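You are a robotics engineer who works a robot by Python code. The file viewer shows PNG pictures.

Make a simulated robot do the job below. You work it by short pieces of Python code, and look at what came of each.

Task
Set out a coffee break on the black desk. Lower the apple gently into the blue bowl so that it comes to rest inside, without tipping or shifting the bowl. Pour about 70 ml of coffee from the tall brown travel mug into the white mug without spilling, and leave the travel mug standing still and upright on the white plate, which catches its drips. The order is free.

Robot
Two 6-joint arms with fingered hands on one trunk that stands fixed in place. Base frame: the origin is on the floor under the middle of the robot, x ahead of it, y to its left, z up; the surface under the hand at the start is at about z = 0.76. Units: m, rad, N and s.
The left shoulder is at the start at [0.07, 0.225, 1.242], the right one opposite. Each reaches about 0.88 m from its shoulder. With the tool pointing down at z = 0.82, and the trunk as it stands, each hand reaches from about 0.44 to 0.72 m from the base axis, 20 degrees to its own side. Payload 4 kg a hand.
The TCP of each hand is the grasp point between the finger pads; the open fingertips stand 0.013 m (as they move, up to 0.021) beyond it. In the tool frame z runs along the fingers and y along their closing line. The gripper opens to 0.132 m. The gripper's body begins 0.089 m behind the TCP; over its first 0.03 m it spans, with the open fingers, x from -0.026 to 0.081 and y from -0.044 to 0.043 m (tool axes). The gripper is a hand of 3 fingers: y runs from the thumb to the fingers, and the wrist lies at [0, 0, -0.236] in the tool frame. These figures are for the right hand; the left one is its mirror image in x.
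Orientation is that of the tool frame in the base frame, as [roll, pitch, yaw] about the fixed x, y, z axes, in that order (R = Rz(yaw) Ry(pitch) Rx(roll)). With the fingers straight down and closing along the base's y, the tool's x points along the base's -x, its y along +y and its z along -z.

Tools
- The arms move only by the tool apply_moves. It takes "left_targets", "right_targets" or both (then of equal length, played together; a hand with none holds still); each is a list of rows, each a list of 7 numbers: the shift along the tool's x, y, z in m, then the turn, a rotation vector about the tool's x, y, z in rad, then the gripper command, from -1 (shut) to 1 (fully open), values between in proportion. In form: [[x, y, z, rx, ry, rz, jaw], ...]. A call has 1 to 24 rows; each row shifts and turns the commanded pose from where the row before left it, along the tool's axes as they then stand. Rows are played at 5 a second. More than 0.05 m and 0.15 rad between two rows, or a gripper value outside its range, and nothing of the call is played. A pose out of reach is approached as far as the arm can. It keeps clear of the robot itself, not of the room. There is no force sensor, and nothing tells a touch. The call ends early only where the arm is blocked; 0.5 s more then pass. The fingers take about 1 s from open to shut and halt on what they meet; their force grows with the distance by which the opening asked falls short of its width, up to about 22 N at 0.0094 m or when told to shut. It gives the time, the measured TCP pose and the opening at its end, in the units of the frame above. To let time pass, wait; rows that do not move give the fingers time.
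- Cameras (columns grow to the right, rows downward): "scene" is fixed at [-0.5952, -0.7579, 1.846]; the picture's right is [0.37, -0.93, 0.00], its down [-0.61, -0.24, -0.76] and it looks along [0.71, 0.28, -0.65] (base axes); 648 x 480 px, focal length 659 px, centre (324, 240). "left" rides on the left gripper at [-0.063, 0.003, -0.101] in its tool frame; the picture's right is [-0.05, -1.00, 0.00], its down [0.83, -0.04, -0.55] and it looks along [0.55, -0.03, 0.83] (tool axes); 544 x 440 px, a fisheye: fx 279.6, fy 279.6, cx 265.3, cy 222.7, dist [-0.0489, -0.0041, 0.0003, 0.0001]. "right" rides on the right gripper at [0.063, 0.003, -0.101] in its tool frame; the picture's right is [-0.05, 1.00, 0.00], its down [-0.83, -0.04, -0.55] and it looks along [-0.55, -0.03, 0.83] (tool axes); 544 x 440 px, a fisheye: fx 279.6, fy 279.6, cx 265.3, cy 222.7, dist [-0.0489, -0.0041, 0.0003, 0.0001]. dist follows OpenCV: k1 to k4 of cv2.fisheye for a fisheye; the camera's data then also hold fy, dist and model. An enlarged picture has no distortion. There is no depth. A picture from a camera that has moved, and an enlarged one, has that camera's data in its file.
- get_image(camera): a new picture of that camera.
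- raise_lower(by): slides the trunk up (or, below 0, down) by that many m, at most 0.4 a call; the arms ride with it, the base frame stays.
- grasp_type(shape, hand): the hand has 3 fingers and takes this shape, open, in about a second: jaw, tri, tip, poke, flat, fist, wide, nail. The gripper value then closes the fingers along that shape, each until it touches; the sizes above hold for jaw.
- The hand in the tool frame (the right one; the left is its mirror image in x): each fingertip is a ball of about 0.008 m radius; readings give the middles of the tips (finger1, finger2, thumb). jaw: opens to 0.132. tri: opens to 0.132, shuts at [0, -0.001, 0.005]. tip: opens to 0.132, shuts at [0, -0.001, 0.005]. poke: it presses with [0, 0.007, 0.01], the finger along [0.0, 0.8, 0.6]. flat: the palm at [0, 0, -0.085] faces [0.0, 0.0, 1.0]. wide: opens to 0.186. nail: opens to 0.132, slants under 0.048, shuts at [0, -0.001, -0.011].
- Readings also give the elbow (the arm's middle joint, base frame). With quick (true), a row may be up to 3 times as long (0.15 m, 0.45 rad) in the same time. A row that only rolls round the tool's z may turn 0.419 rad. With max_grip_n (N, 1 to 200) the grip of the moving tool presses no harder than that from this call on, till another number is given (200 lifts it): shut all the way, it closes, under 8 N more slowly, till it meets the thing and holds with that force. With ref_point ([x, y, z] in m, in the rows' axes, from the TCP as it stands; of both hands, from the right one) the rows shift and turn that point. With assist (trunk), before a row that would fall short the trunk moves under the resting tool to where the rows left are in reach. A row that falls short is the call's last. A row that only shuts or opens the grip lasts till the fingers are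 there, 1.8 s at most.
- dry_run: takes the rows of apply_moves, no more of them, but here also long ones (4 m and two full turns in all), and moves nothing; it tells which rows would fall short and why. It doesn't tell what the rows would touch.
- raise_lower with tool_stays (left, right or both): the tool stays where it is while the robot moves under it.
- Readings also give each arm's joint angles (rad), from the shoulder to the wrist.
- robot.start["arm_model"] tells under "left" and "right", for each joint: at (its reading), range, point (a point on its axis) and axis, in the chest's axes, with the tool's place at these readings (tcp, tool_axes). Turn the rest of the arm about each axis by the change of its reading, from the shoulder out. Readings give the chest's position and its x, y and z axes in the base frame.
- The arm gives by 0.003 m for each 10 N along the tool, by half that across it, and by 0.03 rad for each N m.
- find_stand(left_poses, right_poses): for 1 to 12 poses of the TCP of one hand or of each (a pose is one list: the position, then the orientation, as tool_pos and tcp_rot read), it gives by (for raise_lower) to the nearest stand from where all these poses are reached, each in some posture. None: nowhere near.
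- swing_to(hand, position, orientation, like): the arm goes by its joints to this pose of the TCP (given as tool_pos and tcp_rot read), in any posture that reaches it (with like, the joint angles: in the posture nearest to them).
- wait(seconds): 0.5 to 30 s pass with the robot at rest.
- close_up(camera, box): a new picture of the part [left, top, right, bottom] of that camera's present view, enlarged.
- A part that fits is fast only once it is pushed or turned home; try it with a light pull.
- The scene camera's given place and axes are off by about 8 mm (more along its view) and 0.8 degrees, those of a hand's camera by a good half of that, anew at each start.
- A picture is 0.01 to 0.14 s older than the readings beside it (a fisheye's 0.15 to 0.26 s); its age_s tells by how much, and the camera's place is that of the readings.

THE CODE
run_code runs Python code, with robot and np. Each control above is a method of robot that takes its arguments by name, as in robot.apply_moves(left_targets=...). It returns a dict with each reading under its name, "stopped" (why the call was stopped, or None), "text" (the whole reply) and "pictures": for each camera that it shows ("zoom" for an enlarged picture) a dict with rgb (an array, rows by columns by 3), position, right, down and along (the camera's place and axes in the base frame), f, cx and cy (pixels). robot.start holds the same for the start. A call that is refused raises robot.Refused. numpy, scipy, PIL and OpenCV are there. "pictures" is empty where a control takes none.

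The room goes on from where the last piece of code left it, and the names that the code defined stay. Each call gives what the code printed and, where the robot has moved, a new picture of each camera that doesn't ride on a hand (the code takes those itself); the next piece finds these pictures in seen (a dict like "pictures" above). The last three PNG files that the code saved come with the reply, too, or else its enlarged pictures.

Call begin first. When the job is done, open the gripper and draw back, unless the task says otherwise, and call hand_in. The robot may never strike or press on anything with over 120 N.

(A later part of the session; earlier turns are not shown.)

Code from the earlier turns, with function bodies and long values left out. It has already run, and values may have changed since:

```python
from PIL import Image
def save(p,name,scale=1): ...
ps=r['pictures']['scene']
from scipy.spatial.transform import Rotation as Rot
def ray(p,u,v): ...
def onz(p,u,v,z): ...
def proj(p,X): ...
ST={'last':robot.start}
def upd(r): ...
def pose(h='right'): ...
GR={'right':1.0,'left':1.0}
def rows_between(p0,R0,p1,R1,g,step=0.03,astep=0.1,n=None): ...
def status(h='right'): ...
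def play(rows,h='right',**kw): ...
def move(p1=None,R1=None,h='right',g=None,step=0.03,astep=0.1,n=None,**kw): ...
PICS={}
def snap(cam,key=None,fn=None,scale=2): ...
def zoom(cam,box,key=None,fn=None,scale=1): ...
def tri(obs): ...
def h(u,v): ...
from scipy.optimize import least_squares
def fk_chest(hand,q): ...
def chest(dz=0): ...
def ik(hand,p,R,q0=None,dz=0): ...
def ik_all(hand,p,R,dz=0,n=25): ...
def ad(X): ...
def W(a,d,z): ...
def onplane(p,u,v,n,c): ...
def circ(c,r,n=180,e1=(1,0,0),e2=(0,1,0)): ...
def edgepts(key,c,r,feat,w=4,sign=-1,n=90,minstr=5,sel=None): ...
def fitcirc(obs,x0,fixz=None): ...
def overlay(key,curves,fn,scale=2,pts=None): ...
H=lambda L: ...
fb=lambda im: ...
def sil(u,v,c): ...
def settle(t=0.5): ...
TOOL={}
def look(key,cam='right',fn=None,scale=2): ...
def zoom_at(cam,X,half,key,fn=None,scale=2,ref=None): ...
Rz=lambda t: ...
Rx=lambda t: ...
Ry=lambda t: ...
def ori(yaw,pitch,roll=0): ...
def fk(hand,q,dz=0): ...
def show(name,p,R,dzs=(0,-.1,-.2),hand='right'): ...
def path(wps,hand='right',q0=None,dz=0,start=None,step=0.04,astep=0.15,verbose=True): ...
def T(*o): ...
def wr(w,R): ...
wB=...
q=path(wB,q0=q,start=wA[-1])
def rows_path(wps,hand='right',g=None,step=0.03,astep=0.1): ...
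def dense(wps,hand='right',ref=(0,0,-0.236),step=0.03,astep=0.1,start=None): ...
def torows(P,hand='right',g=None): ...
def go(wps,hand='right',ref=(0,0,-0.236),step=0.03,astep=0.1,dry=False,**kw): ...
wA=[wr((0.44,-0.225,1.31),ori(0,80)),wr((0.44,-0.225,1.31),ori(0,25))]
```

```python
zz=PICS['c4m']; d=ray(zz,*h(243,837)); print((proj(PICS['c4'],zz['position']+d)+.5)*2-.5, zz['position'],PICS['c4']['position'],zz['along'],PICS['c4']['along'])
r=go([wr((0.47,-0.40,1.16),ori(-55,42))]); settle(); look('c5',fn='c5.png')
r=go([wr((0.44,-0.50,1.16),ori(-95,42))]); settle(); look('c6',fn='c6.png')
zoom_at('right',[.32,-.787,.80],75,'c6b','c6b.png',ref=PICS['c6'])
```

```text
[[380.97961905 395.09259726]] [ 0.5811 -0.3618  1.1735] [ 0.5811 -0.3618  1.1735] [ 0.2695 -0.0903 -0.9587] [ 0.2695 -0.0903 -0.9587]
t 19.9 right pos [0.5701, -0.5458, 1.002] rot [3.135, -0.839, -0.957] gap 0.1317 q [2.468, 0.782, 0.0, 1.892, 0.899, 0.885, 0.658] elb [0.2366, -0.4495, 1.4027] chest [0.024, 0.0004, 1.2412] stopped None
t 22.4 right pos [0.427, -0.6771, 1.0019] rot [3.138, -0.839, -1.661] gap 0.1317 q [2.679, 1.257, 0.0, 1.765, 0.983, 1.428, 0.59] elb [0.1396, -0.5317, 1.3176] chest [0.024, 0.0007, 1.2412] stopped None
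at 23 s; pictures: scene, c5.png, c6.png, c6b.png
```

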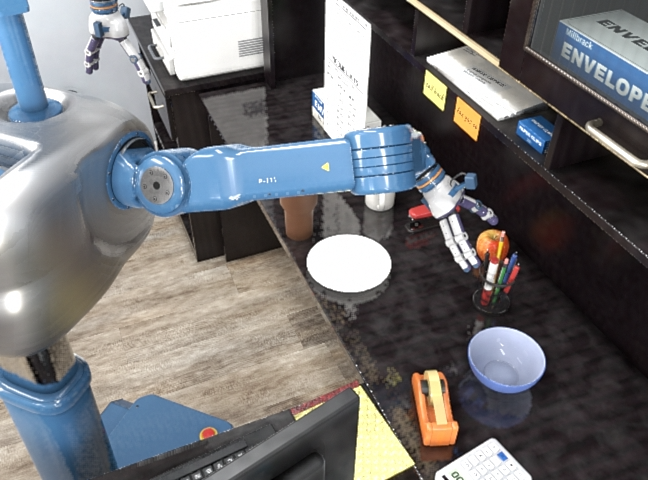

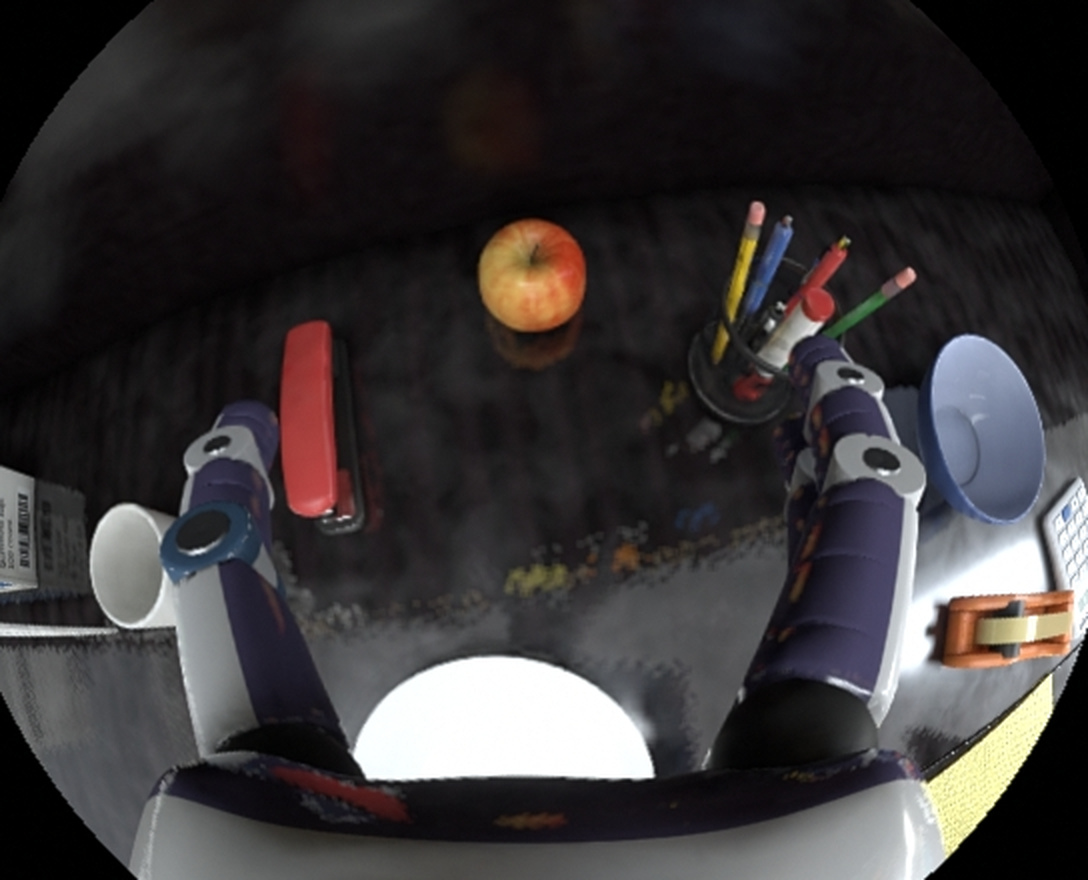

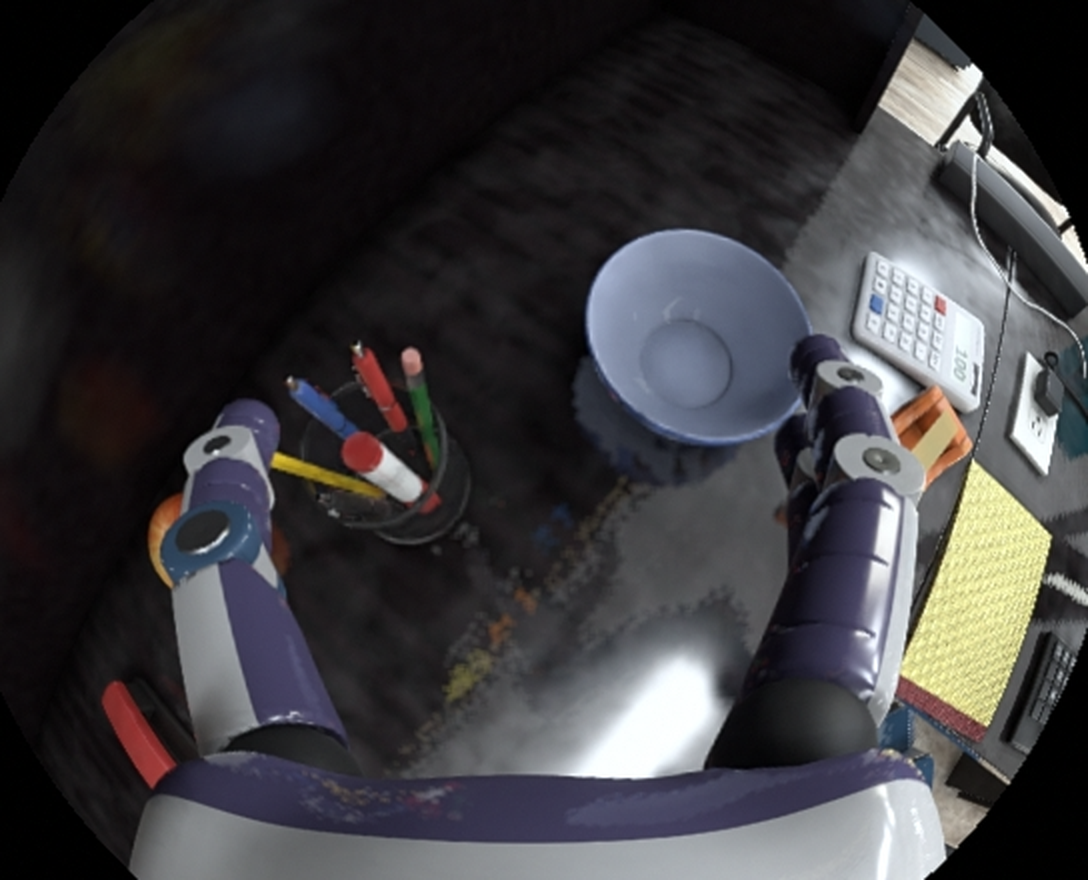

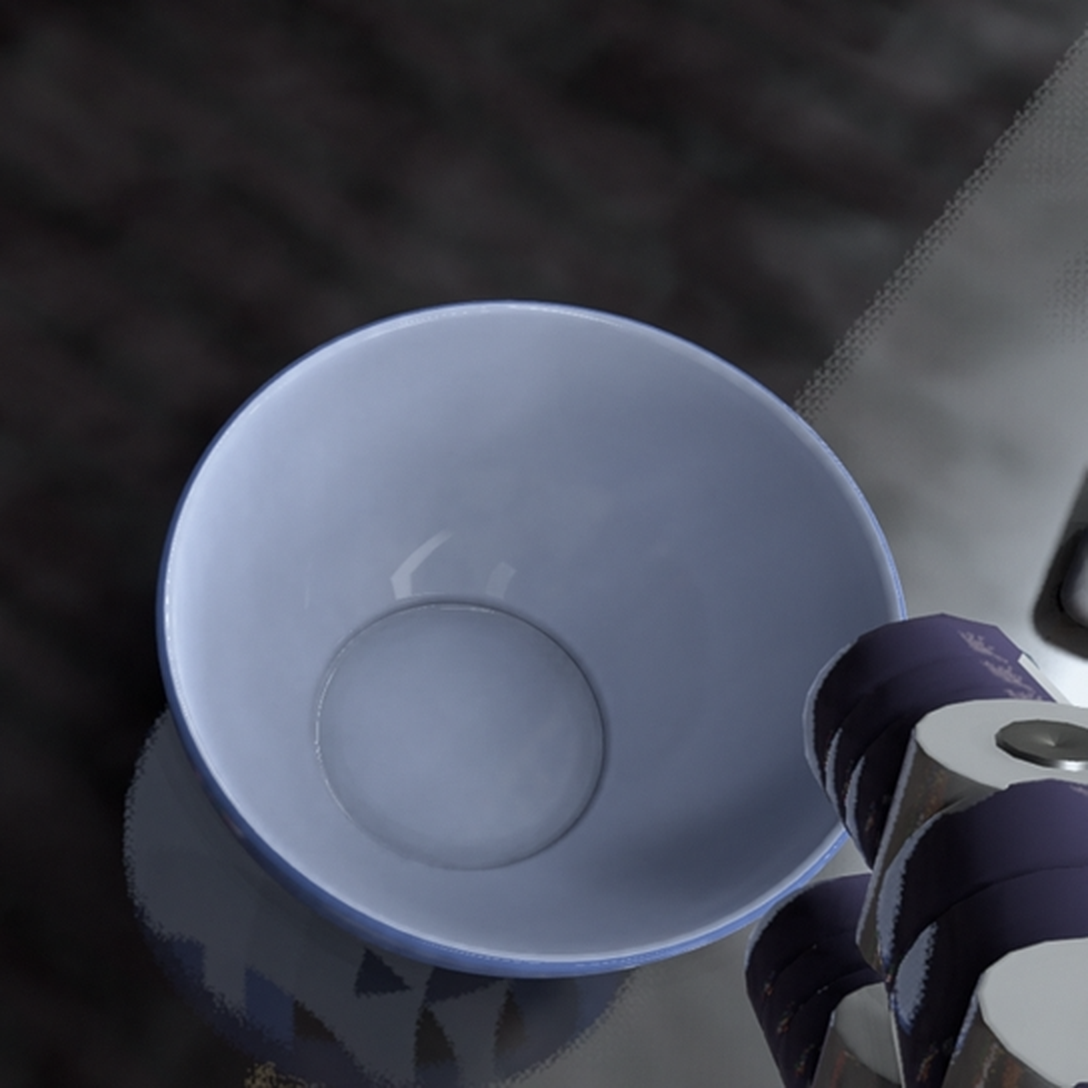

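```python
PT={'p1':[('r0',352,504),('r1',384,444),('r2',408,368),('c1',725,298),('c3',648,551),('c4',381,394)],
'p2':[('r0',668,682),('r1',657,618),('r2',637,536),('c1',924,111),('c3',459,402),('c4',157,330)],
'ye':[('c1',486,719),('c2',1046,321),('c3',1045,663),('c4',1004,363),('c5',757,213)],
'gr':[('c1',414,724),('c2',1033,409),('c4',1060,450),('c5',905,277),('c6',411,361)],
'ap':[('r2',83,307),('c1',591,606),('c2',952,148),('c3',944,602),('c4',832,318),('c5',532,275)],
'mk':[('c4',1008,437),('c5',818,304),('c6',362,452)],
'bp':[('c4',1016,376),('c5',788,218),('c6',289,381)],
'rp':[('c4',1039,409),('c5',848,239),('c6',356,344),('c2',1040,366)]}
CI={'plate':([.508,-.389,.78,.092],{'c1':[(288,350),(507,360),(400,459),(320,425),(480,420)],'c2':[(512,280),(750,285),(632,171),(632,399),(550,200),(715,365)],'r2':[(210,75),(305,162),(240,138),(375,140)],'c4':[(495,685),(630,558),(540,592),(725,595)],'r1':[(145,70),(245,178),(180,152)],'c5':[(495,656),(654,770),(390,695),(610,698)]}),
'wm':([.775,-.375,.855,.04],{'r2':[(293,385),(345,435),(340,340)],'c1':[(680,375),(730,420),(777,372)],'c3':[(745,535),(703,495)],'c4':[(383,355),(447,294),(440,395),(498,335)],'c5':[(90,565),(128,504),(130,628)]}),
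'tm':([.583,-.223,.99,.047],{'r0':[(133,30),(137,110),(160,185),(540,380),(931,40),(920,155)],'r1':[(315,70),(330,150),(545,265),(767,60),(758,135)],'r2':[(404,90),(530,199),(655,80)],'c1':[(293,205),(405,312),(410,92),(522,205)],'c2':[(238,280),(345,381),(340,172),(444,280)],'c3':[(545,687),(626,762),(461,755)]}),
'bowl':([.32,-.787,.83,.075],{'c6':[(586,315),(685,229),(790,280),(705,444)],'c5':[(970,335),(1045,445),(1000,523),(927,430)],'c4':[(1065,520),(1050,671),(1024,600)],'c2':[(1000,462),(965,424),(940,535)]})}
RAW={k:dict(v) for k,v in PICS.items()}
def corr(p,m,n=None):
    Rc=np.c_[p['right'],p['down'],p['along']]; Rc=Rot.from_matrix(Rc).as_matrix()
    pos=p['position']+Rc@m[:3]; Rc=Rc@Rot.from_rotvec(m[3:6]).as_matrix()
    if n is not None: pos=pos+n[:3]; Rc=Rot.from_rotvec(n[3:]).as_matrix()@Rc
    q=dict(p); q.update(position=pos,right=Rc[:,0],down=Rc[:,1],along=Rc[:,2]); return q
def camray(p,uv):
    e=dict(p); e.update(right=np.array([1.,0,0]),down=np.array([0,1.,0]),along=np.array([0,0,1.])); return np.array([ray(e,*x) for x in uv])
def BA(PT,CI,views,sig_px=0.6,grp=None):
    grp=grp or {}
    pn=list(PT);cn=list(CI)
    x0=np.r_[np.zeros(6),np.zeros(6*len(views)),np.concatenate([tri([(k,*h(u,v)) for k,u,v in PT[n]])[0] for n in pn]),np.concatenate([CI[n][0] for n in cn])]
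    PR={n:[(k,camray(RAW[k],[h(u,v)])[0]) for k,u,v in PT[n]] for n in pn}
    CR={n:{k:camray(RAW[k],H(L)) for k,L in CI[n][1].items()} for n in cn}
    allk=set(k for n in pn for k,_ in PR[n])|set(k for n in cn for k in CR[n])
    def un(x):
        m=x[:6];N=x[6:6+6*len(views)].reshape(-1,6);o=6+6*len(views)
        return m,N,x[o:o+3*len(pn)].reshape(-1,3),x[o+3*len(pn):].reshape(-1,4)
    def f(x):
        m,N,P,C=un(x); cam={k:corr(RAW[k],m,N[views.index(grp.get(k,k))]) for k in allk}
        RM={k:np.c_[c['right'],c['down'],c['along']] for k,c in cam.items()}; res=[]
        for n,X in zip(pn,P):
            for k,d in PR[n]:
                v=RM[k].T@(X-cam[k]['position']); res+=list((v/np.linalg.norm(v)-d)*280/sig_px)
        for n,c in zip(cn,C):
            for k,d in CR[n].items():
                d=d@RM[k].T;o=cam[k]['position'];t=(c[2]-o[2])/d[:,2];X=o+d*t[:,None]
                rr=np.hypot(X[:,0]-c[0],X[:,1]-c[1]); nr=np.c_[(X[:,:2]-c[:2])/rr[:,None],np.zeros(len(rr))]
                tg=np.cross([0,0,1],nr); pl=np.cross(tg,d); pl/=np.linalg.norm(pl,axis=1)[:,None]
                res+=list((rr-c[3])*np.abs((pl*nr).sum(1))/t*280/sig_px*min(1,(8/len(rr))**.5))
        nd=len(res)
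        return np.r_[res,m[:3]/.004,m[3:]/.007,(N[:,:3]/.0007).ravel(),(N[:,3:]/.002).ravel()]
    s=least_squares(f,x0,loss='soft_l1',x_scale=0.003); m,N,P,C=un(s.x)
    sd=np.sqrt(np.diag(np.linalg.inv(s.jac.T@s.jac))); sm,_,sP,sC=un(sd)
    print('mount',m.round(4),'+-',sm.round(4),'rms',np.sqrt(np.mean(s.fun**2)).round(2))
    for n,X,e in zip(pn,P,sP): print(n,X.round(4),ad(X),e.round(4))
    for n,X,e in zip(cn,C,sC): print(n,X.round(4),ad(X[:3]),e.round(4))
    print(np.round(N*1000,1))
    return m,dict(zip(views,N)),dict(zip(pn,P)),dict(zip(cn,C))
views=['r0','r1','r2','c1','c2','c3','c4','c5','c6']
MR,NV,PP,CC=BA(PT,CI,views)
```

```text
mount [ 0.0014  0.0013 -0.009   0.0083 -0.      0.0016] +- [0.0005 0.0008 0.0011 0.0018 0.0014 0.0019] rms 0.99
p1 [ 0.7604 -0.3198  0.8347] [0.312 0.764 0.835] [0.0015 0.0009 0.0029]
p2 [ 0.9414 -0.1396  0.8312] [0.567 0.764 0.831] [0.0035 0.0013 0.0036]
ye [ 0.5496 -0.7111  0.9257] [-0.114  0.891  0.926] [0.0009 0.0035 0.0032]
gr [ 0.4671 -0.734   0.9241] [-0.189  0.849  0.924] [0.0008 0.0017 0.0021]
ap [ 0.668  -0.6906  0.7888] [-0.016  0.961  0.789] [0.0012 0.0026 0.0033]
mk [ 0.4999 -0.7094  0.8917] [-0.148  0.855  0.892] [0.0008 0.0016 0.0023]
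bp [ 0.5336 -0.7465  0.9002] [-0.151  0.905  0.9  ] [0.0011 0.0019 0.0026]
rp [ 0.4982 -0.7584  0.9008] [-0.184  0.889  0.901] [0.0009 0.0019 0.0023]
plate [ 0.4943 -0.3818  0.7765  0.1003] [0.08  0.62  0.776] [0.0008 0.0008 0.0024 0.0005]
wm [ 0.7654 -0.3719  0.8516  0.0399] [0.278 0.804 0.852] [0.0012 0.0008 0.0023 0.0004]
tm [ 0.5726 -0.2191  0.9915  0.0473] [0.25  0.56  0.991] [0.0006 0.0004 0.0016 0.0003]
bowl [ 0.3083 -0.7802  0.8244  0.0754] [-0.334  0.77   0.824] [0.002  0.0025 0.0035 0.001 ]
[[ 1.   0.1  0.4  0.4  1.4  0.4]
 [-0.2 -0.7 -0.4 -1.2 -1.  -0. ]
 [-0.6  0.3  0.1 -0.3  0.8  0.3]
 [ 0.1  0.1 -0.   0.1 -1.7  1.5]
 [ 0.1 -0.1  0.1  0.5 -0.7 -0.6]
 [ 0.2  0.2 -0.2  0.1  0.5  0.5]
 [-0.1  0.   0.2  0.8  0.5 -1. ]
 [-0.2 -0.  -0.  -0.3  0.6 -1.4]
 [ 0.1 -0.  -0.3 -0.  -0.9  0.6]]
at 23 s; pictures: none, as the robot has not moved
```

```python
grp={'za':'r2','zb':'r2','c0':'r2','c4m':'c4','c6b':'c6'}
def apply_cal():
    for k in views+list(grp): PICS[k]=corr(RAW[k],MR,NV[grp.get(k,k)])
apply_cal()
gray=lambda im:im.mean(2)
inv=lambda P:[((u+.5)*2-.5,(v+.5)*2-.5) for u,v in P]
def rejsel(key,c,pts,tol):
    if len(pts)==0: return pts
    C=proj(PICS[key],circ(c[:3],c[3],1440)); d=np.min(np.linalg.norm(pts[:,None]-C[None],axis=2),1); return pts[d<tol]
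CI2={}
for n,keys,feat,ms in [('plate',['r1','r2','c1','c2','c4','c5','za'],gray,25),('wm',['r2','c1','c3','c4','c5','c4m'],gray,25),('tm',['r0','r1','r2','c1','c2','c3','za'],fb,5),('bowl',['c2','c4','c5','c6','c6b'],lambda im:im[...,2],12)]:
    c=CC[n]; o={}
    for k in keys:
        zf=PICS[k]['f']/280
        P=rejsel(k,c,edgepts(k,c[:3],c[3],feat,w=2.5*zf,minstr=ms),1.3*zf)
        if len(P)>3: o[k]=inv(P)
    CI2[n]=(list(c),o); print(n,{k:len(v) for k,v in o.items()})
MR,NV,PP,CC=BA(PT,CI2,views,grp=grp,sig_px=0.5); apply_cal()
# fingertips
p,R=TOOL['c5']; tips=np.array([[0.012,0.074,0.005],[-0.012,0.074,0.005],[0,-0.075,0.004]])
cur=[]
for t in tips:
    X=p+R@t; d=X-PICS['c5']['position']; d/=np.linalg.norm(d); e1=np.cross(d,[0,0,1]);e1/=np.linalg.norm(e1); cur.append(circ(X,.008,40,e1,np.cross(d,e1)))
overlay('c5',cur+[circ(c[:3],c[3]) for c in CC.values()],'o1.png')
overlay('c4m',[circ(c[:3],c[3]) for c in CC.values()],'o2.png')
overlay('c1',[circ(c[:3],c[3]) for c in CC.values()],'o3.png')
```

```text
plate {'r1': 38, 'r2': 45, 'c1': 69, 'c2': 83, 'c4': 45, 'c5': 40, 'za': 19}
wm {'r2': 54, 'c1': 47, 'c3': 64, 'c4': 58, 'c5': 71, 'c4m': 60}
tm {'r0': 28, 'r1': 55, 'r2': 68, 'c1': 77, 'c2': 68, 'c3': 47, 'za': 90}
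bowl {'c2': 73, 'c4': 59, 'c5': 82, 'c6': 68, 'c6b': 38}
mount [ 0.0017  0.0015 -0.01    0.0083 -0.0001  0.0013] +- [0.0004 0.0006 0.001  0.0013 0.0011 0.0018] rms 0.34
p1 [ 0.7602 -0.3196  0.8352] [0.311 0.764 0.835] [0.0014 0.0007 0.0024]
p2 [ 0.9412 -0.1391  0.8319] [0.567 0.764 0.832] [0.0028 0.0012 0.0029]
ye [ 0.5494 -0.7107  0.9268] [-0.114  0.891  0.927] [0.0008 0.0029 0.0026]
gr [ 0.4667 -0.7341  0.9247] [-0.189  0.849  0.925] [0.0008 0.0015 0.0018]
ap [ 0.6676 -0.6901  0.7898] [-0.016  0.96   0.79 ] [0.001  0.0021 0.0028]
mk [ 0.4995 -0.7095  0.8921] [-0.148  0.855  0.892] [0.0008 0.0014 0.002 ]
bp [ 0.5335 -0.7468  0.9004] [-0.151  0.905  0.9  ] [0.001  0.0017 0.0022]
rp [ 0.4979 -0.7587  0.9012] [-0.184  0.889  0.901] [0.0008 0.0016 0.0019]
plate [ 0.4941 -0.3819  0.7779  0.1002] [0.079 0.619 0.778] [0.0006 0.0006 0.0018 0.0003]
wm [ 0.765  -0.3711  0.8525  0.0402] [0.278 0.803 0.853] [0.0008 0.0006 0.0017 0.0002]
tm [ 0.5723 -0.2188  0.9921  0.0474] [0.25  0.559 0.992] [0.0005 0.0004 0.0012 0.0002]
bowl [ 0.3081 -0.7793  0.8267  0.0747] [-0.333  0.769  0.827] [0.0014 0.0019 0.0022 0.0005]
[[ 0.9  0.   0.   0.2  1.4  0.6]
 [-0.2 -0.7 -0.1 -0.6 -0.7 -0.4]
 [-1.1  0.3  0.1  0.5  0.3  0.9]
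 [ 0.5  0.1 -0.2 -0.3 -1.   0.3]
 [-0.1 -0.1  0.3  0.9 -0.1 -1.1]
 [ 0.   0.2 -0.4  0.1  0.6  0.9]
 [ 0.  -0.   0.1  1.3 -0.4 -0.9]
 [-0.1  0.1 -0.1 -0.4  1.2 -0.4]
 [ 0.  -0.1  0.2 -0.9  0.2  0.3]]
at 23 s; pictures: o1.png, o2.png, o3.png
```

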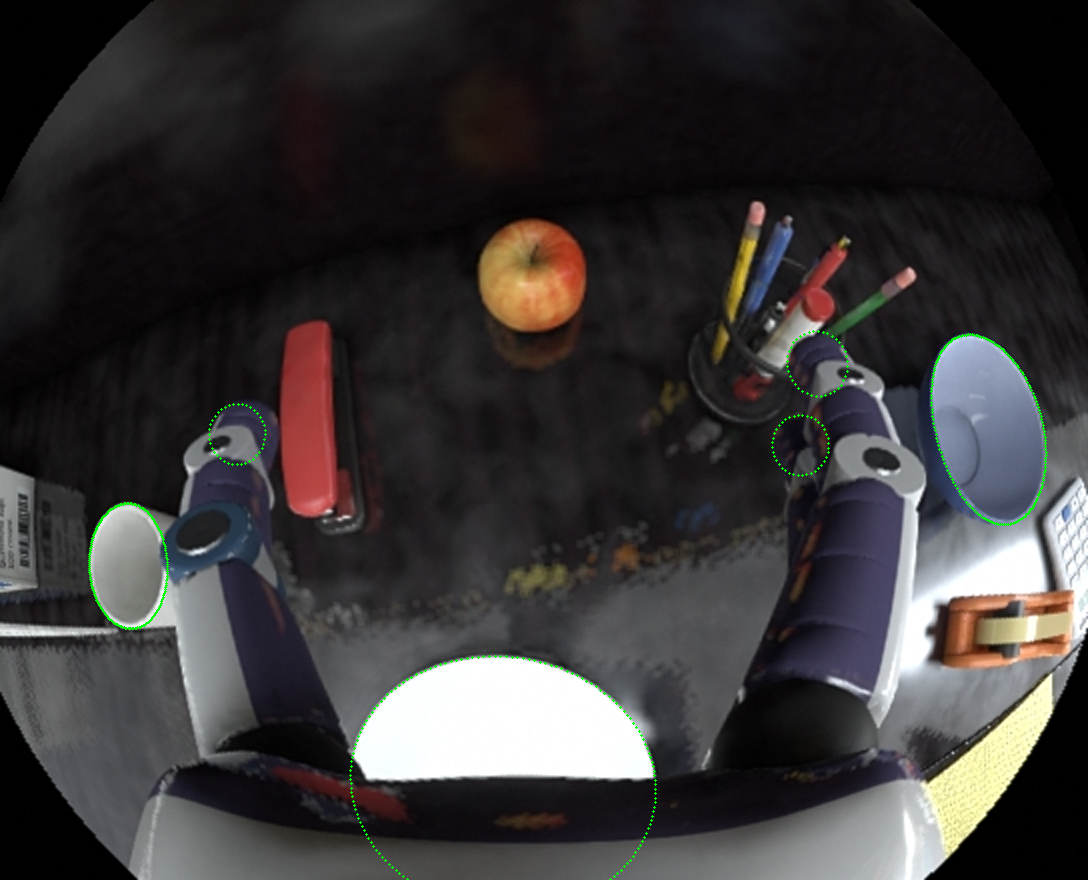

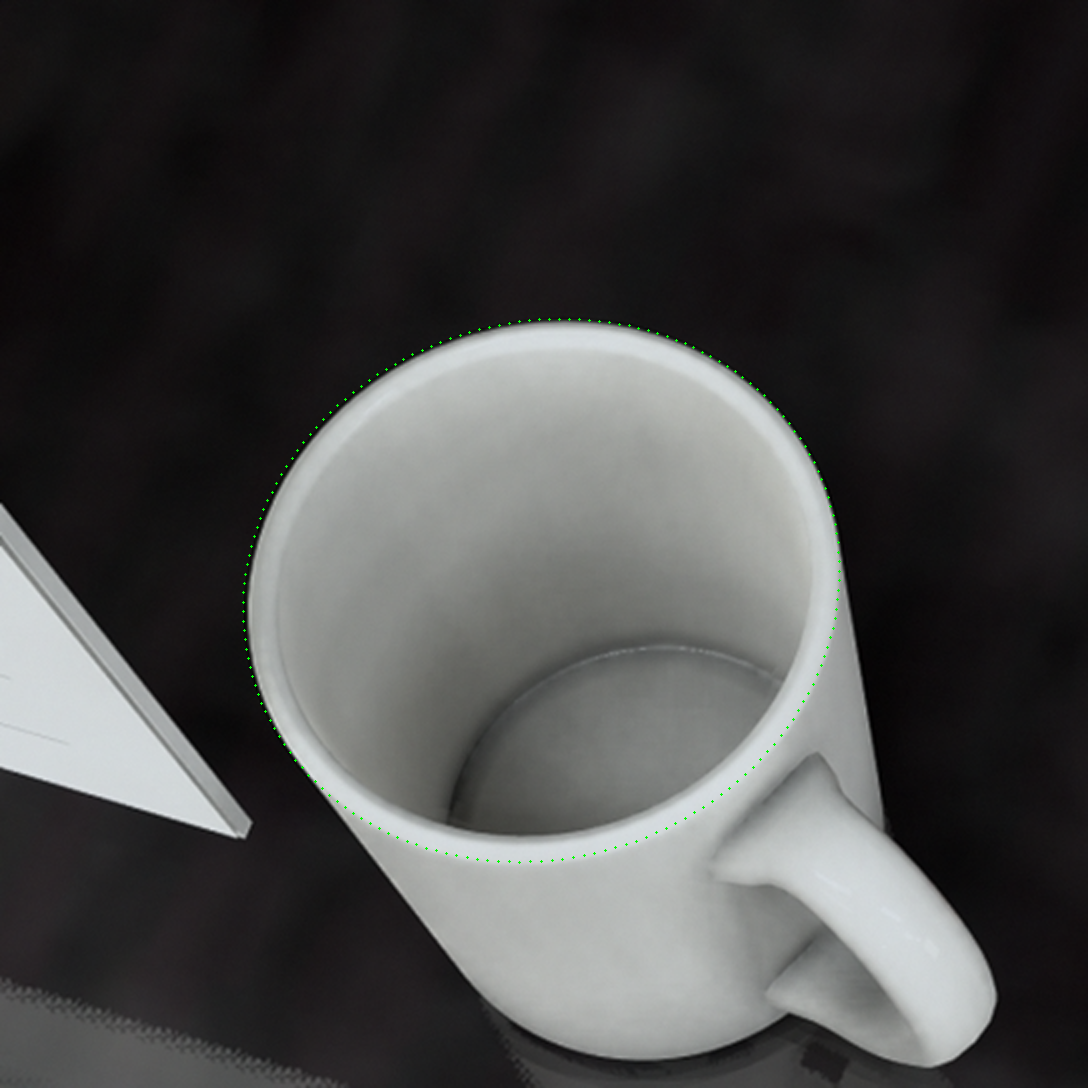

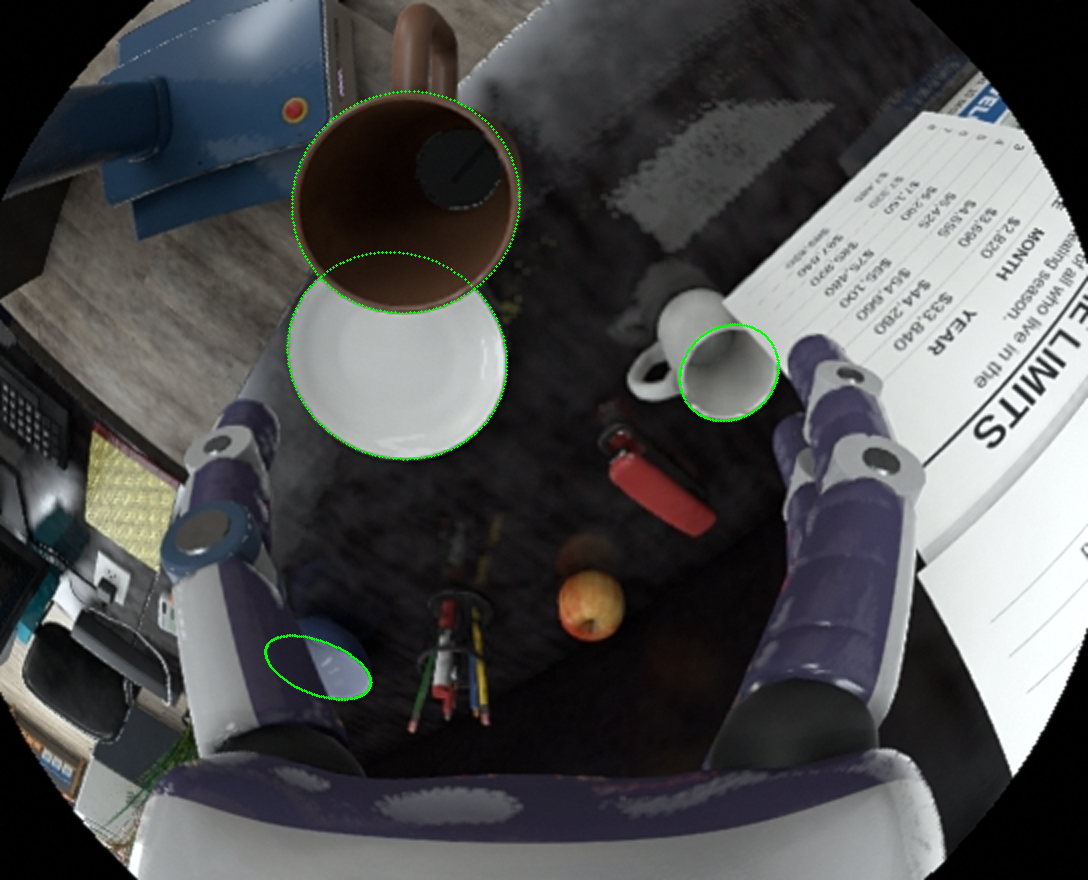

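```python
def fitax(obs,cxy,z0,r0,fixr=None,fixz=None):
    R={k:np.array([ray(PICS[k],*uv) for uv in pts]) for k,pts in obs.items()}
    def f(x):
        z=x[0] if fixz is None else fixz; r=x[1] if fixr is None else fixr; res=[]
        for k,d in R.items():
            o=PICS[k]['position']; t=(z-o[2])/d[:,2]; X=o+d*t[:,None]
            res+=list((np.hypot(X[:,0]-cxy[0],X[:,1]-cxy[1])-r)*1000)
        return np.array(res)
    s=least_squares(f,[z0,r0],loss='soft_l1',f_scale=.3); return (s.x[0] if fixz is None else fixz),(s.x[1] if fixr is None else fixr),np.abs(s.fun).mean()
wmo=H([(248,610),(565,321),(839,580),(520,864),(330,420),(760,395),(305,768),(740,785)])
xw,e=fitcirc({'c4m':wmo},CC['wm'],fixz=CC['wm'][2]);print('wm outer',xw,e)
print('wm inner',fitcirc({'c4m':H([(275,610),(565,349),(813,580),(525,837),(350,438),(742,415),(325,750),(722,765)])},CC['wm'],fixz=CC['wm'][2]+.001))
bot=H([(448,820),(460,770),(500,708),(560,665),(620,646),(670,643),(730,654),(783,680)])
print('wm in bottom',fitax({'c4m':bot},xw[:2],.77,.035), fitax({'c4m':bot},xw[:2],.77,.035,fixr=.036))
ob=H([(500,1012),(560,1045),(640,1061),(720,1048),(780,1020)])
print('wm out bottom',fitax({'c4m':ob},xw[:2],.76,.04), fitax({'c4m':ob},xw[:2],.76,.04,fixr=.039))
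xbw,e=fitcirc({'c6b':H([(156,610),(510,299),(903,600),(240,410),(760,375),(560,964),(380,925),(780,895)])},CC['bowl'],fixz=CC['bowl'][2]);print('bowl',xbw,e)
bb=H([(316,740),(445,602),(607,740),(470,871),(350,640),(560,640),(360,830),(570,828)])
print('bowl bottom',fitax({'c6b':bb},xbw[:2],.765,.03))
obs={k:edgepts(k,[.5723,-.2188,.805],.0315,fb,w=5*PICS[k]['f']/280,sign=1,minstr=1.5) for k in ['r0','r1','r2','c1','za']}
x,e=fitcirc(obs,[.5723,-.2188,.805,.0315]);print('coffee',x,e,[len(o) for o in obs.values()])
obs={k:edgepts(k,x[:3],x[3],fb,w=1.5*PICS[k]['f']/280,sign=1,minstr=1.5) for k in ['r0','r1','r2','c1','za']}
print(fitcirc(obs,x), fitax(obs,CC['tm'][:2],.805,.0315))
print('tm inner rim',fitcirc({'za':H([(153,500),(420,173),(678,510),(410,842),(230,270),(600,265),(230,745),(600,725)])},CC['tm'],fixz=CC['tm'][2]))
print('tm bottom',fitax({'c4':H([(437,690),(425,662),(400,650),(430,715)])},CC['tm'][:2],.76,.035,fixr=.0345))
for k,(l,r,t,b,cu,cv) in {'c5':(478,587,219,332,532,275),'c4':(790,874,277,360,832,318)}.items():
    p=PICS[k];D=np.linalg.norm(PP['ap']-p['position'])
    an=lambda a,b_:np.arccos(ray(p,*h(*a))@ray(p,*h(*b_)))
    print('apple',k,2*D*np.sin(an((l,cv),(r,cv))/2),2*D*np.sin(an((cu,t),(cu,b))/2))
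print('back',[ad(onz(PICS['c5'],*h(*uv),.758)) for uv in [(450,214),(650,188),(250,285)]],[ad(onz(PICS['c6'],*h(*uv),.758)) for uv in [(380,222),(560,80)]])
print('handle tip',T(('r1',866,125),('r2',738,112),('c2',195,275),('c3',397,748)))
```

```text
wm outer [ 0.76433345 -0.37131869  0.85252625  0.03999437] 0.08555461514602387
wm inner (array([ 0.76351366, -0.37121933,  0.85352625,  0.03607388]), np.float64(0.046654080025852196))
wm in bottom (np.float64(0.767290114164879), np.float64(0.03351689571777921), np.float64(0.21425413047286307)) (np.float64(0.7618040507378506), 0.036, np.float64(0.4827304093957402))
wm out bottom (np.float64(0.7624730405316159), np.float64(0.03837798282737271), np.float64(0.05983456590670788)) (np.float64(0.7644688145657174), 0.039, np.float64(0.17195710976010278))
bowl [ 0.30752929 -0.78011118  0.82668588  0.07420588] 0.17827174189698156
bowl bottom (np.float64(0.7666398078198062), np.float64(0.034721844501201186), np.float64(0.4770491227219856))
coffee [ 0.57251335 -0.21894363  0.80089722  0.03198851] 0.2455323692065255 [90, 90, 90, 90, 90]
(array([ 0.57253529, -0.21896163,  0.80131356,  0.03193727]), np.float64(0.24076647634743958)) (np.float64(0.7996964871247376), np.float64(0.03212764939751376), np.float64(0.35743410478991233))
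tm inner rim (array([ 0.57229182, -0.21859866,  0.99207412,  0.04424715]), np.float64(0.10806637334300537))
tm bottom (np.float64(0.7572833195003067), 0.0345, np.float64(0.5421287377032746))
apple c5 0.07587624848216906 0.0806621175673934
apple c4 0.08144849778489585 0.07519231302096044
back [array([0.034, 1.058, 0.758]), array([-0.138,  1.05 ,  0.758]), array([0.219, 1.044, 0.758])] [array([-0.301,  1.046,  0.758]), array([-0.55 ,  1.037,  0.758])]
handle tip (array([ 0.5799, -0.1269,  0.9634]), array([0.32 , 0.5  , 0.963]), [0.0009, 0.0005, 0.0009, 0.0005])
at 23 s; pictures: none, as the robot has not moved
```

```python
BW=np.array([0.308,-0.780])
prof=[(0.7666+s, np.sqrt(0.0721**2-(0.0632-s)**2)+0.003) for s in [0,0.008,.016,.025,.035,.045,.06]]
overlay('c4',[circ([*BW,z],r,90) for z,r in prof],'o1.png',6)
im=Image.open('o1.png').crop((2900,1450,3264,2100)); im.resize((728,1300)).save('o1.png')
zs=zoom('scene',[457,315,557,405],'zbowl','o2.png',2)
obs={'zbowl':edgepts('zbowl',[*BW,.827],.0745,lambda im:im[...,2],w=40,minstr=10,sel=lambda a:(a<120 or a>280))}
x,e=fitcirc(obs,[*BW,.827,.0745],fixz=.827);print(x,e)
overlay('zbowl',[circ([x[0],x[1],z],r*x[3]/.075,90) for z,r in prof]+[circ([x[0],x[1],.7666],.0347)],'o3.png',2)
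```

```text
[ 0.31431491 -0.78652473  0.827       0.07479929] 0.06726261516677402
at 23 s; pictures: o1.png, o2.png, o3.png
```

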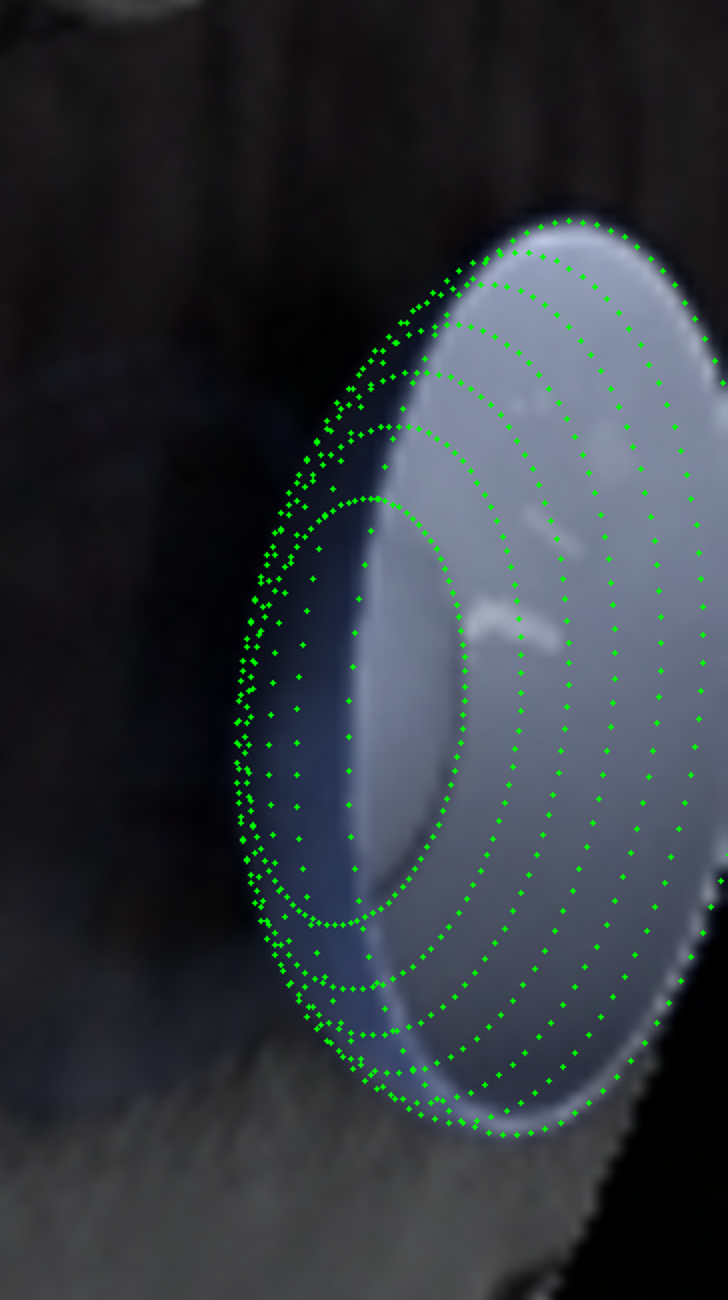

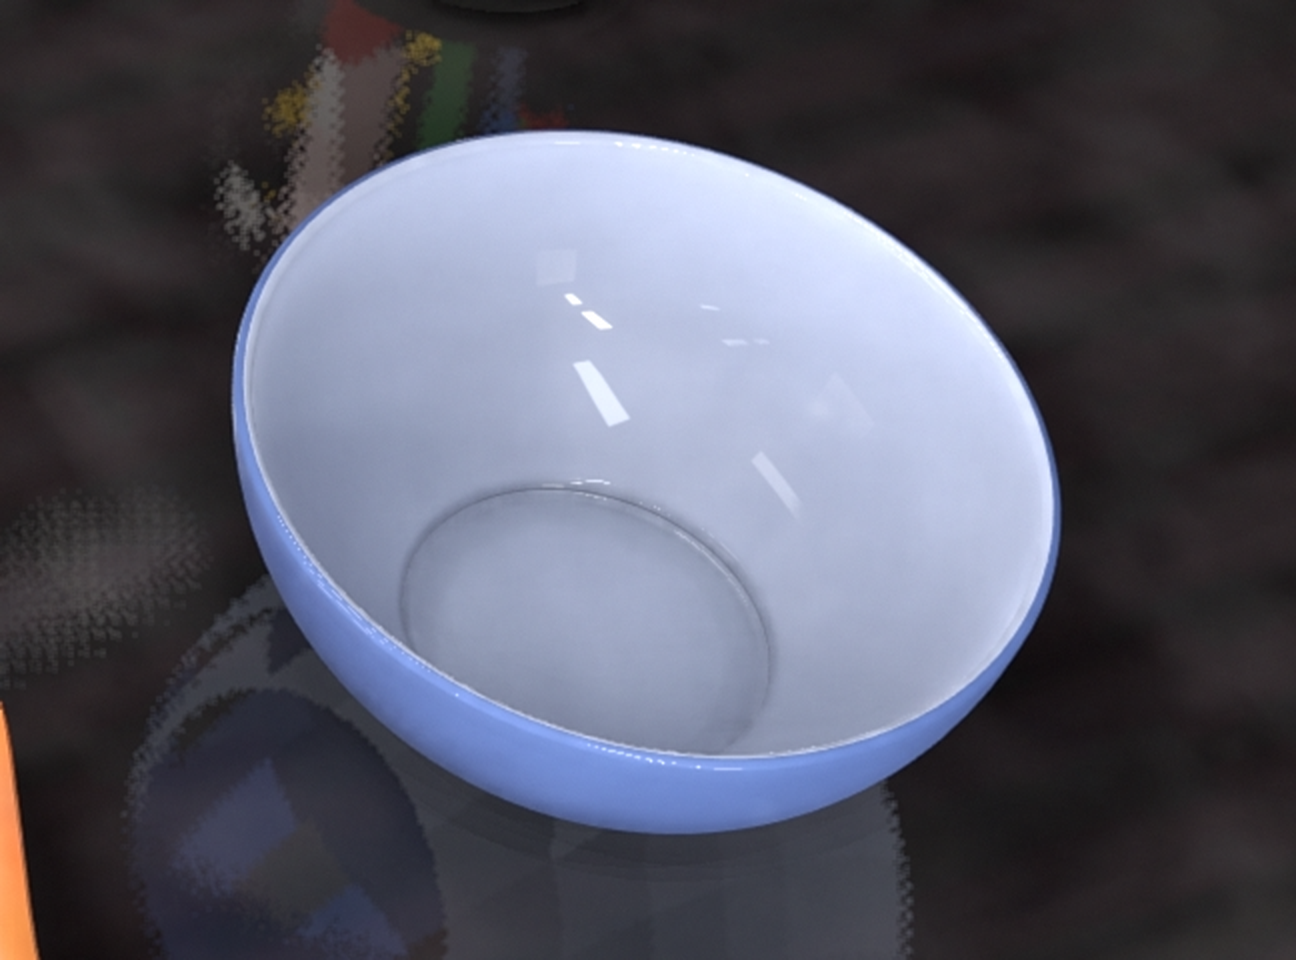

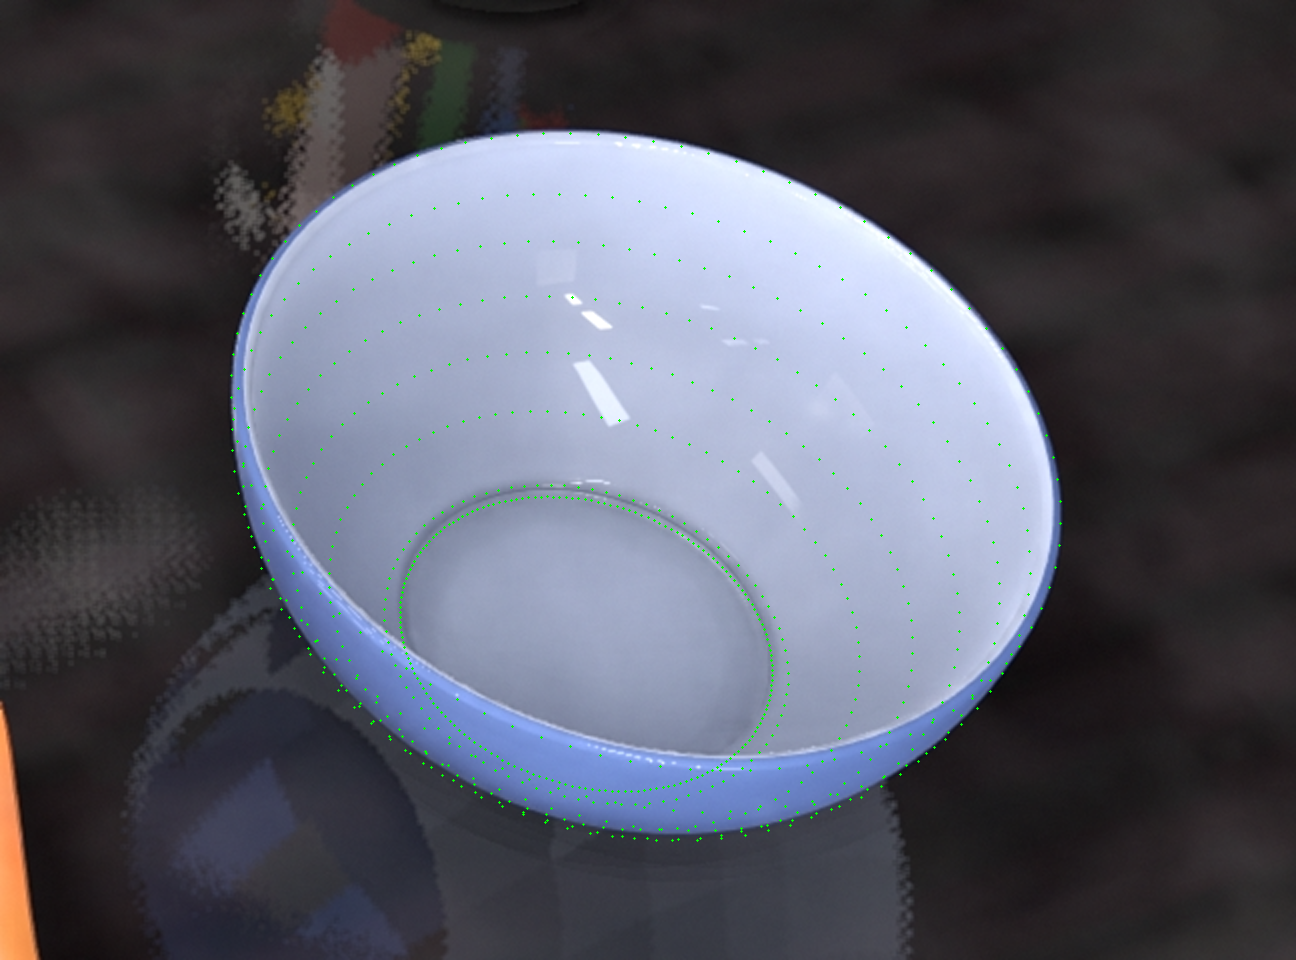

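```python
AP=np.array([0.6676,-0.690,0.795]); Ra=ori(-52,45)
def chk(wps,start,q0,dz,ref=(0,0,-0.236),hand='right',every=True):
    q=np.array(q0)
    for w in wps:
        P=dense([w],hand,ref=ref,start=start); emax=0;dq=0;m6=9
        for p,R in P:
            qn,e=ik(hand,p,R,q,dz); emax=max(emax,e);dq=max(dq,np.abs(qn-q).max());q=qn;m6=min(m6,abs(q[5]))
        pts=fk(hand,q,dz)[2]; print(ad(w[0]),'q',q.round(2),'err %.4f dq %.2f min|q6| %.2f'%(emax,dq,m6),'elb',ad(pts[3]),'wr',ad(pts[5])); start=w
    return q,start
q=ST['last']['right_joint angles']
q,s=chk([wr((0.47,-0.41,1.16),Ra)],pose(),q,0)
s=(s[0]-[0,0,.1],s[1])
q,s=chk([(AP-0.09*Ra[:,2],Ra),(AP,Ra)],s,q,-.1)
s=(s[0]+[0,0,.1],s[1])
q,s=chk([(W(0.0,0.80,0.91),ori(-55,45)),(W(-0.10,0.73,0.91),ori(-85,45)),(W(-0.22,0.73,0.90),ori(-105,55)),(np.r_[BW,0.885],ori(-115,72)),(np.r_[BW,0.803],ori(-115,72))],s,q,0)
for z in (1.1,1.2,1.3): print('monitor',ad(onz(ps,358,392,z)),ad(onz(ps,205,479,z)))
```

```text
[0.022 0.788 0.993] q [2.48 0.81 0.   1.88 0.92 0.82 0.58] err 0.0000 dq 0.08 min|q6| 0.82 elb [-0.142  0.506  1.393] wr [0.042 0.622 1.16 ]
[-0.008  0.897  0.859] q [2.18 0.76 0.   1.39 1.12 0.49 0.37] err 0.0000 dq 0.14 min|q6| 0.49 elb [-0.103  0.53   1.245] wr [0.012 0.731 1.026]
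[-0.016  0.96   0.795] q [ 1.76  0.65  0.    0.87  1.75  0.26 -0.07] err 0.0000 dq 0.36 min|q6| 0.26 elb [-0.05   0.545  1.153] wr [0.005 0.794 0.962]
[0.   0.8  0.91] q [2.2  0.76 0.   1.74 0.77 0.74 0.85] err 0.0000 dq 0.45 min|q6| 0.32 elb [-0.1    0.53   1.349] wr [0.029 0.635 1.077]
[-0.1   0.73  0.91] q [2.28 0.9  0.   1.89 1.01 1.1  1.01] err 0.0000 dq 0.06 min|q6| 0.80 elb [-0.148  0.527  1.345] wr [0.007 0.602 1.077]
[-0.22  0.73  0.9 ] q [2.71 1.57 0.   1.69 0.95 1.45 0.57] err 0.0088 dq 0.23 min|q6| 1.14 elb [-0.301  0.473  1.227] wr [-0.093  0.67   1.089]
[-0.334  0.769  0.885] q [2.69 1.57 0.   1.07 1.47 1.2  0.03] err 0.0211 dq 0.09 min|q6| 1.20 elb [-0.301  0.472  1.226] wr [-0.261  0.765  1.106]
[-0.334  0.769  0.803] q [2.93 1.87 0.   1.03 1.1  1.2  0.  ] err 0.0063 dq 0.20 min|q6| 1.09 elb [-0.305  0.449  1.14 ] wr [-0.265  0.744  1.028]
monitor [-0.472  0.377  1.1  ] [-0.513  0.15   1.1  ]
monitor [-0.537  0.342  1.2  ] [-0.573  0.145  1.2  ]
monitor [-0.602  0.307  1.3  ] [-0.632  0.141  1.3  ]
at 23 s; pictures: none, as the robot has not moved
```

```python
qs=np.array([2.2,1.1,0,1.3,1.2,1.1,0.5])
for dz in (0.02,0.055):
  for yaw,pit in [(-75,72),(-90,65),(-90,72),(-105,65),(-105,72),(-120,65),(-120,72),(-90,80),(-120,80)]:
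    o=[]
    for z in (0.88,0.803):
        q,e=ik('right',np.r_[BW,z],ori(yaw,pit),qs,dz); o.append('%s %.4f'%(q.round(2),e))
    print(dz,yaw,pit,*o)
```

```text
0.02 -75 72 [ 2.56  1.57  0.    1.01  1.68  0.95 -0.77] 0.0343 [ 2.29  1.57  0.    1.13  1.69  0.59 -0.62] 0.0010
0.02 -90 65 [ 2.56  1.57  0.    1.17  1.34  0.99 -0.18] 0.0325 [2.13 1.44 0.   1.22 1.43 0.55 0.05] 0.0000
0.02 -90 72 [ 2.58  1.57  0.    1.06  1.56  1.01 -0.41] 0.0256 [ 2.02  1.37  0.    1.1   1.97  0.51 -0.38] 0.0000
0.02 -105 65 [2.58 1.57 0.   1.19 1.31 1.07 0.08] 0.0171 [1.91 1.25 0.   1.14 1.78 0.53 0.18] 0.0000
0.02 -105 72 [ 2.59  1.57  0.    1.09  1.51  1.06 -0.12] 0.0149 [ 1.87  1.25  0.    1.04  2.2   0.54 -0.21] 0.0000
0.02 -120 65 [2.6  1.57 0.   1.19 1.32 1.14 0.3 ] 0.0012 [1.75 1.13 0.   1.   2.15 0.6  0.21] 0.0000
0.02 -120 72 [2.61 1.57 0.   1.09 1.49 1.12 0.14] 0.0033 [ 1.74  1.16  0.    0.93  2.44  0.62 -0.09] 0.0000
0.02 -90 80 [ 2.58  1.57  0.    0.96  1.78  1.05 -0.62] 0.0139 [ 1.8   1.27  0.    0.92  2.68  0.59 -0.91] 0.0000
0.02 -120 80 [ 2.6   1.57  0.    0.99  1.71  1.1  -0.05] 0.0021 [ 1.65  1.17  0.    0.8   2.84  0.71 -0.43] 0.0000
0.055 -75 72 [ 2.43  1.57  0.    1.06  1.7   0.79 -0.71] 0.0216 [ 1.7   1.24  0.    1.03  2.71  0.28 -1.13] 0.0000
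0.055 -90 65 [ 2.44  1.57  0.    1.2   1.33  0.84 -0.1 ] 0.0188 [ 1.71  1.2   0.    1.12  1.86  0.27 -0.01] 0.0000
0.055 -90 72 [ 2.46  1.57  0.    1.1   1.58  0.85 -0.36] 0.0132 [ 1.65  1.18  0.    0.99  2.62  0.35 -0.72] 0.0000
0.055 -105 65 [2.47 1.57 0.   1.22 1.3  0.93 0.15] 0.0041 [1.62 1.11 0.   1.02 2.17 0.38 0.03] 0.0000
0.055 -105 72 [ 2.48  1.57  0.    1.12  1.53  0.92 -0.06] 0.0029 [ 1.58  1.12  0.    0.92  2.68  0.45 -0.46] 0.0000
0.055 -120 65 [2.1  1.29 0.   1.12 1.76 0.79 0.32] 0.0000 [1.5  1.02 0.   0.88 2.5  0.53 0.05] 0.0000
0.055 -120 72 [2.12 1.34 0.   1.05 1.95 0.79 0.1 ] 0.0000 [ 1.47  1.06  0.    0.8   2.83  0.58 -0.27] 0.0000
0.055 -90 80 [ 2.46  1.57  0.    1.01  1.82  0.9  -0.59] 0.0026 [ 1.64  1.2   0.    0.93  2.86  0.48 -0.96] 0.0116
0.055 -120 80 [ 2.06  1.33  0.    0.94  2.3   0.81 -0.19] 0.0000 [ 1.58  1.14  0.    0.86  2.86  0.57 -0.39] 0.0148
at 23 s; pictures: none, as the robot has not moved
```

```python
s=(W(0.0,0.80,0.88),ori(-55,45))
q,s=chk([(W(-0.10,0.74,0.88),ori(-95,48)),(W(-0.22,0.74,0.88),ori(-120,55)),(np.r_[BW,0.875],ori(-120,68))],s,[2.2,.76,0,1.74,.77,.74,.85],0.055)
def g_of(w): return 2*w/0.132-1
r=go([wr((0.47,-0.41,1.16),Ra)])
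if r:
    r=upd(robot.raise_lower(by=-0.1)); status()
    GR['right']=g_of(0.108)
    r=go([(AP-0.09*Ra[:,2],Ra)],step=0.02); settle(); status(); print(ST['last']['right_fingertips'])
def clook(key,fn=None,cam='right',scale=2):
    p=look(key,cam,fn,scale); RAW[key]=dict(p); PICS[key]=corr(p,MR if cam=='right' else ML); return PICS[key]
def ball(key,X,r,n=60):
    d=X-PICS[key]['position']; D=np.linalg.norm(d); d/=D; e1=np.cross(d,[0.1,0.2,1]);e1/=np.linalg.norm(e1); return circ(X,r*D/np.sqrt(D*D-r*r),n,e1,np.cross(d,e1))
clook('a1'); overlay('a1',[ball('a1',AP,.038)],'a1.png')
```

```text
[-0.1   0.74  0.88] q [1.92 0.66 0.   1.6  1.31 0.83 1.14] err 0.0000 dq 0.31 min|q6| 0.68 elb [-0.055  0.543  1.35 ] wr [0.021 0.638 1.056]
[-0.22  0.74  0.88] q [2.   0.98 0.   1.4  1.6  0.87 0.89] err 0.0000 dq 0.07 min|q6| 0.83 elb [-0.156  0.54   1.338] wr [-0.089  0.705  1.073]
[-0.334  0.769  0.875] q [2.07 1.29 0.   1.08 1.89 0.76 0.22] err 0.0000 dq 0.15 min|q6| 0.76 elb [-0.245  0.511  1.309] wr [-0.248  0.746  1.094]
t 24.9 right pos [0.5698, -0.5388, 0.9923] rot [3.135, -0.788, -0.904] gap 0.1317 q [2.477, 0.813, 0.0, 1.894, 0.906, 0.833, 0.59] elb [0.2277, -0.4574, 1.3979] chest [0.0243, 0.001, 1.2412] stopped None
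t 26.7 right pos [0.5693, -0.5394, 0.8935] rot [-3.137, -0.787, -0.908] gap 0.1317 q [2.473, 0.812, 0.0, 1.887, 0.906, 0.824, 0.592] elb [0.2296, -0.4593, 1.2999] chest [0.0219, -0.0001, 1.141] stopped None
t 28.7 right pos [0.6297, -0.6406, 0.8571] rot [3.138, -0.781, -0.907] gap 0.1056 q [2.164, 0.752, 0.0, 1.37, 1.147, 0.482, 0.356] elb [0.2808, -0.4442, 1.2502] chest [0.0218, -0.0002, 1.141] stopped None
t 29.2 right pos [0.6299, -0.6405, 0.8568] rot [-3.14, -0.78, -0.907] gap 0.1056 q [2.166, 0.756, 0.0, 1.372, 1.141, 0.478, 0.358] elb [0.2825, -0.4477, 1.2484] chest [0.0221, -0.0003, 1.141] stopped None
[[0.0113, 0.0617, 0.0061], [-0.0116, 0.062, 0.0064], [-0.0001, -0.0634, 0.004]]
at 29 s; pictures: scene, a1.png
```

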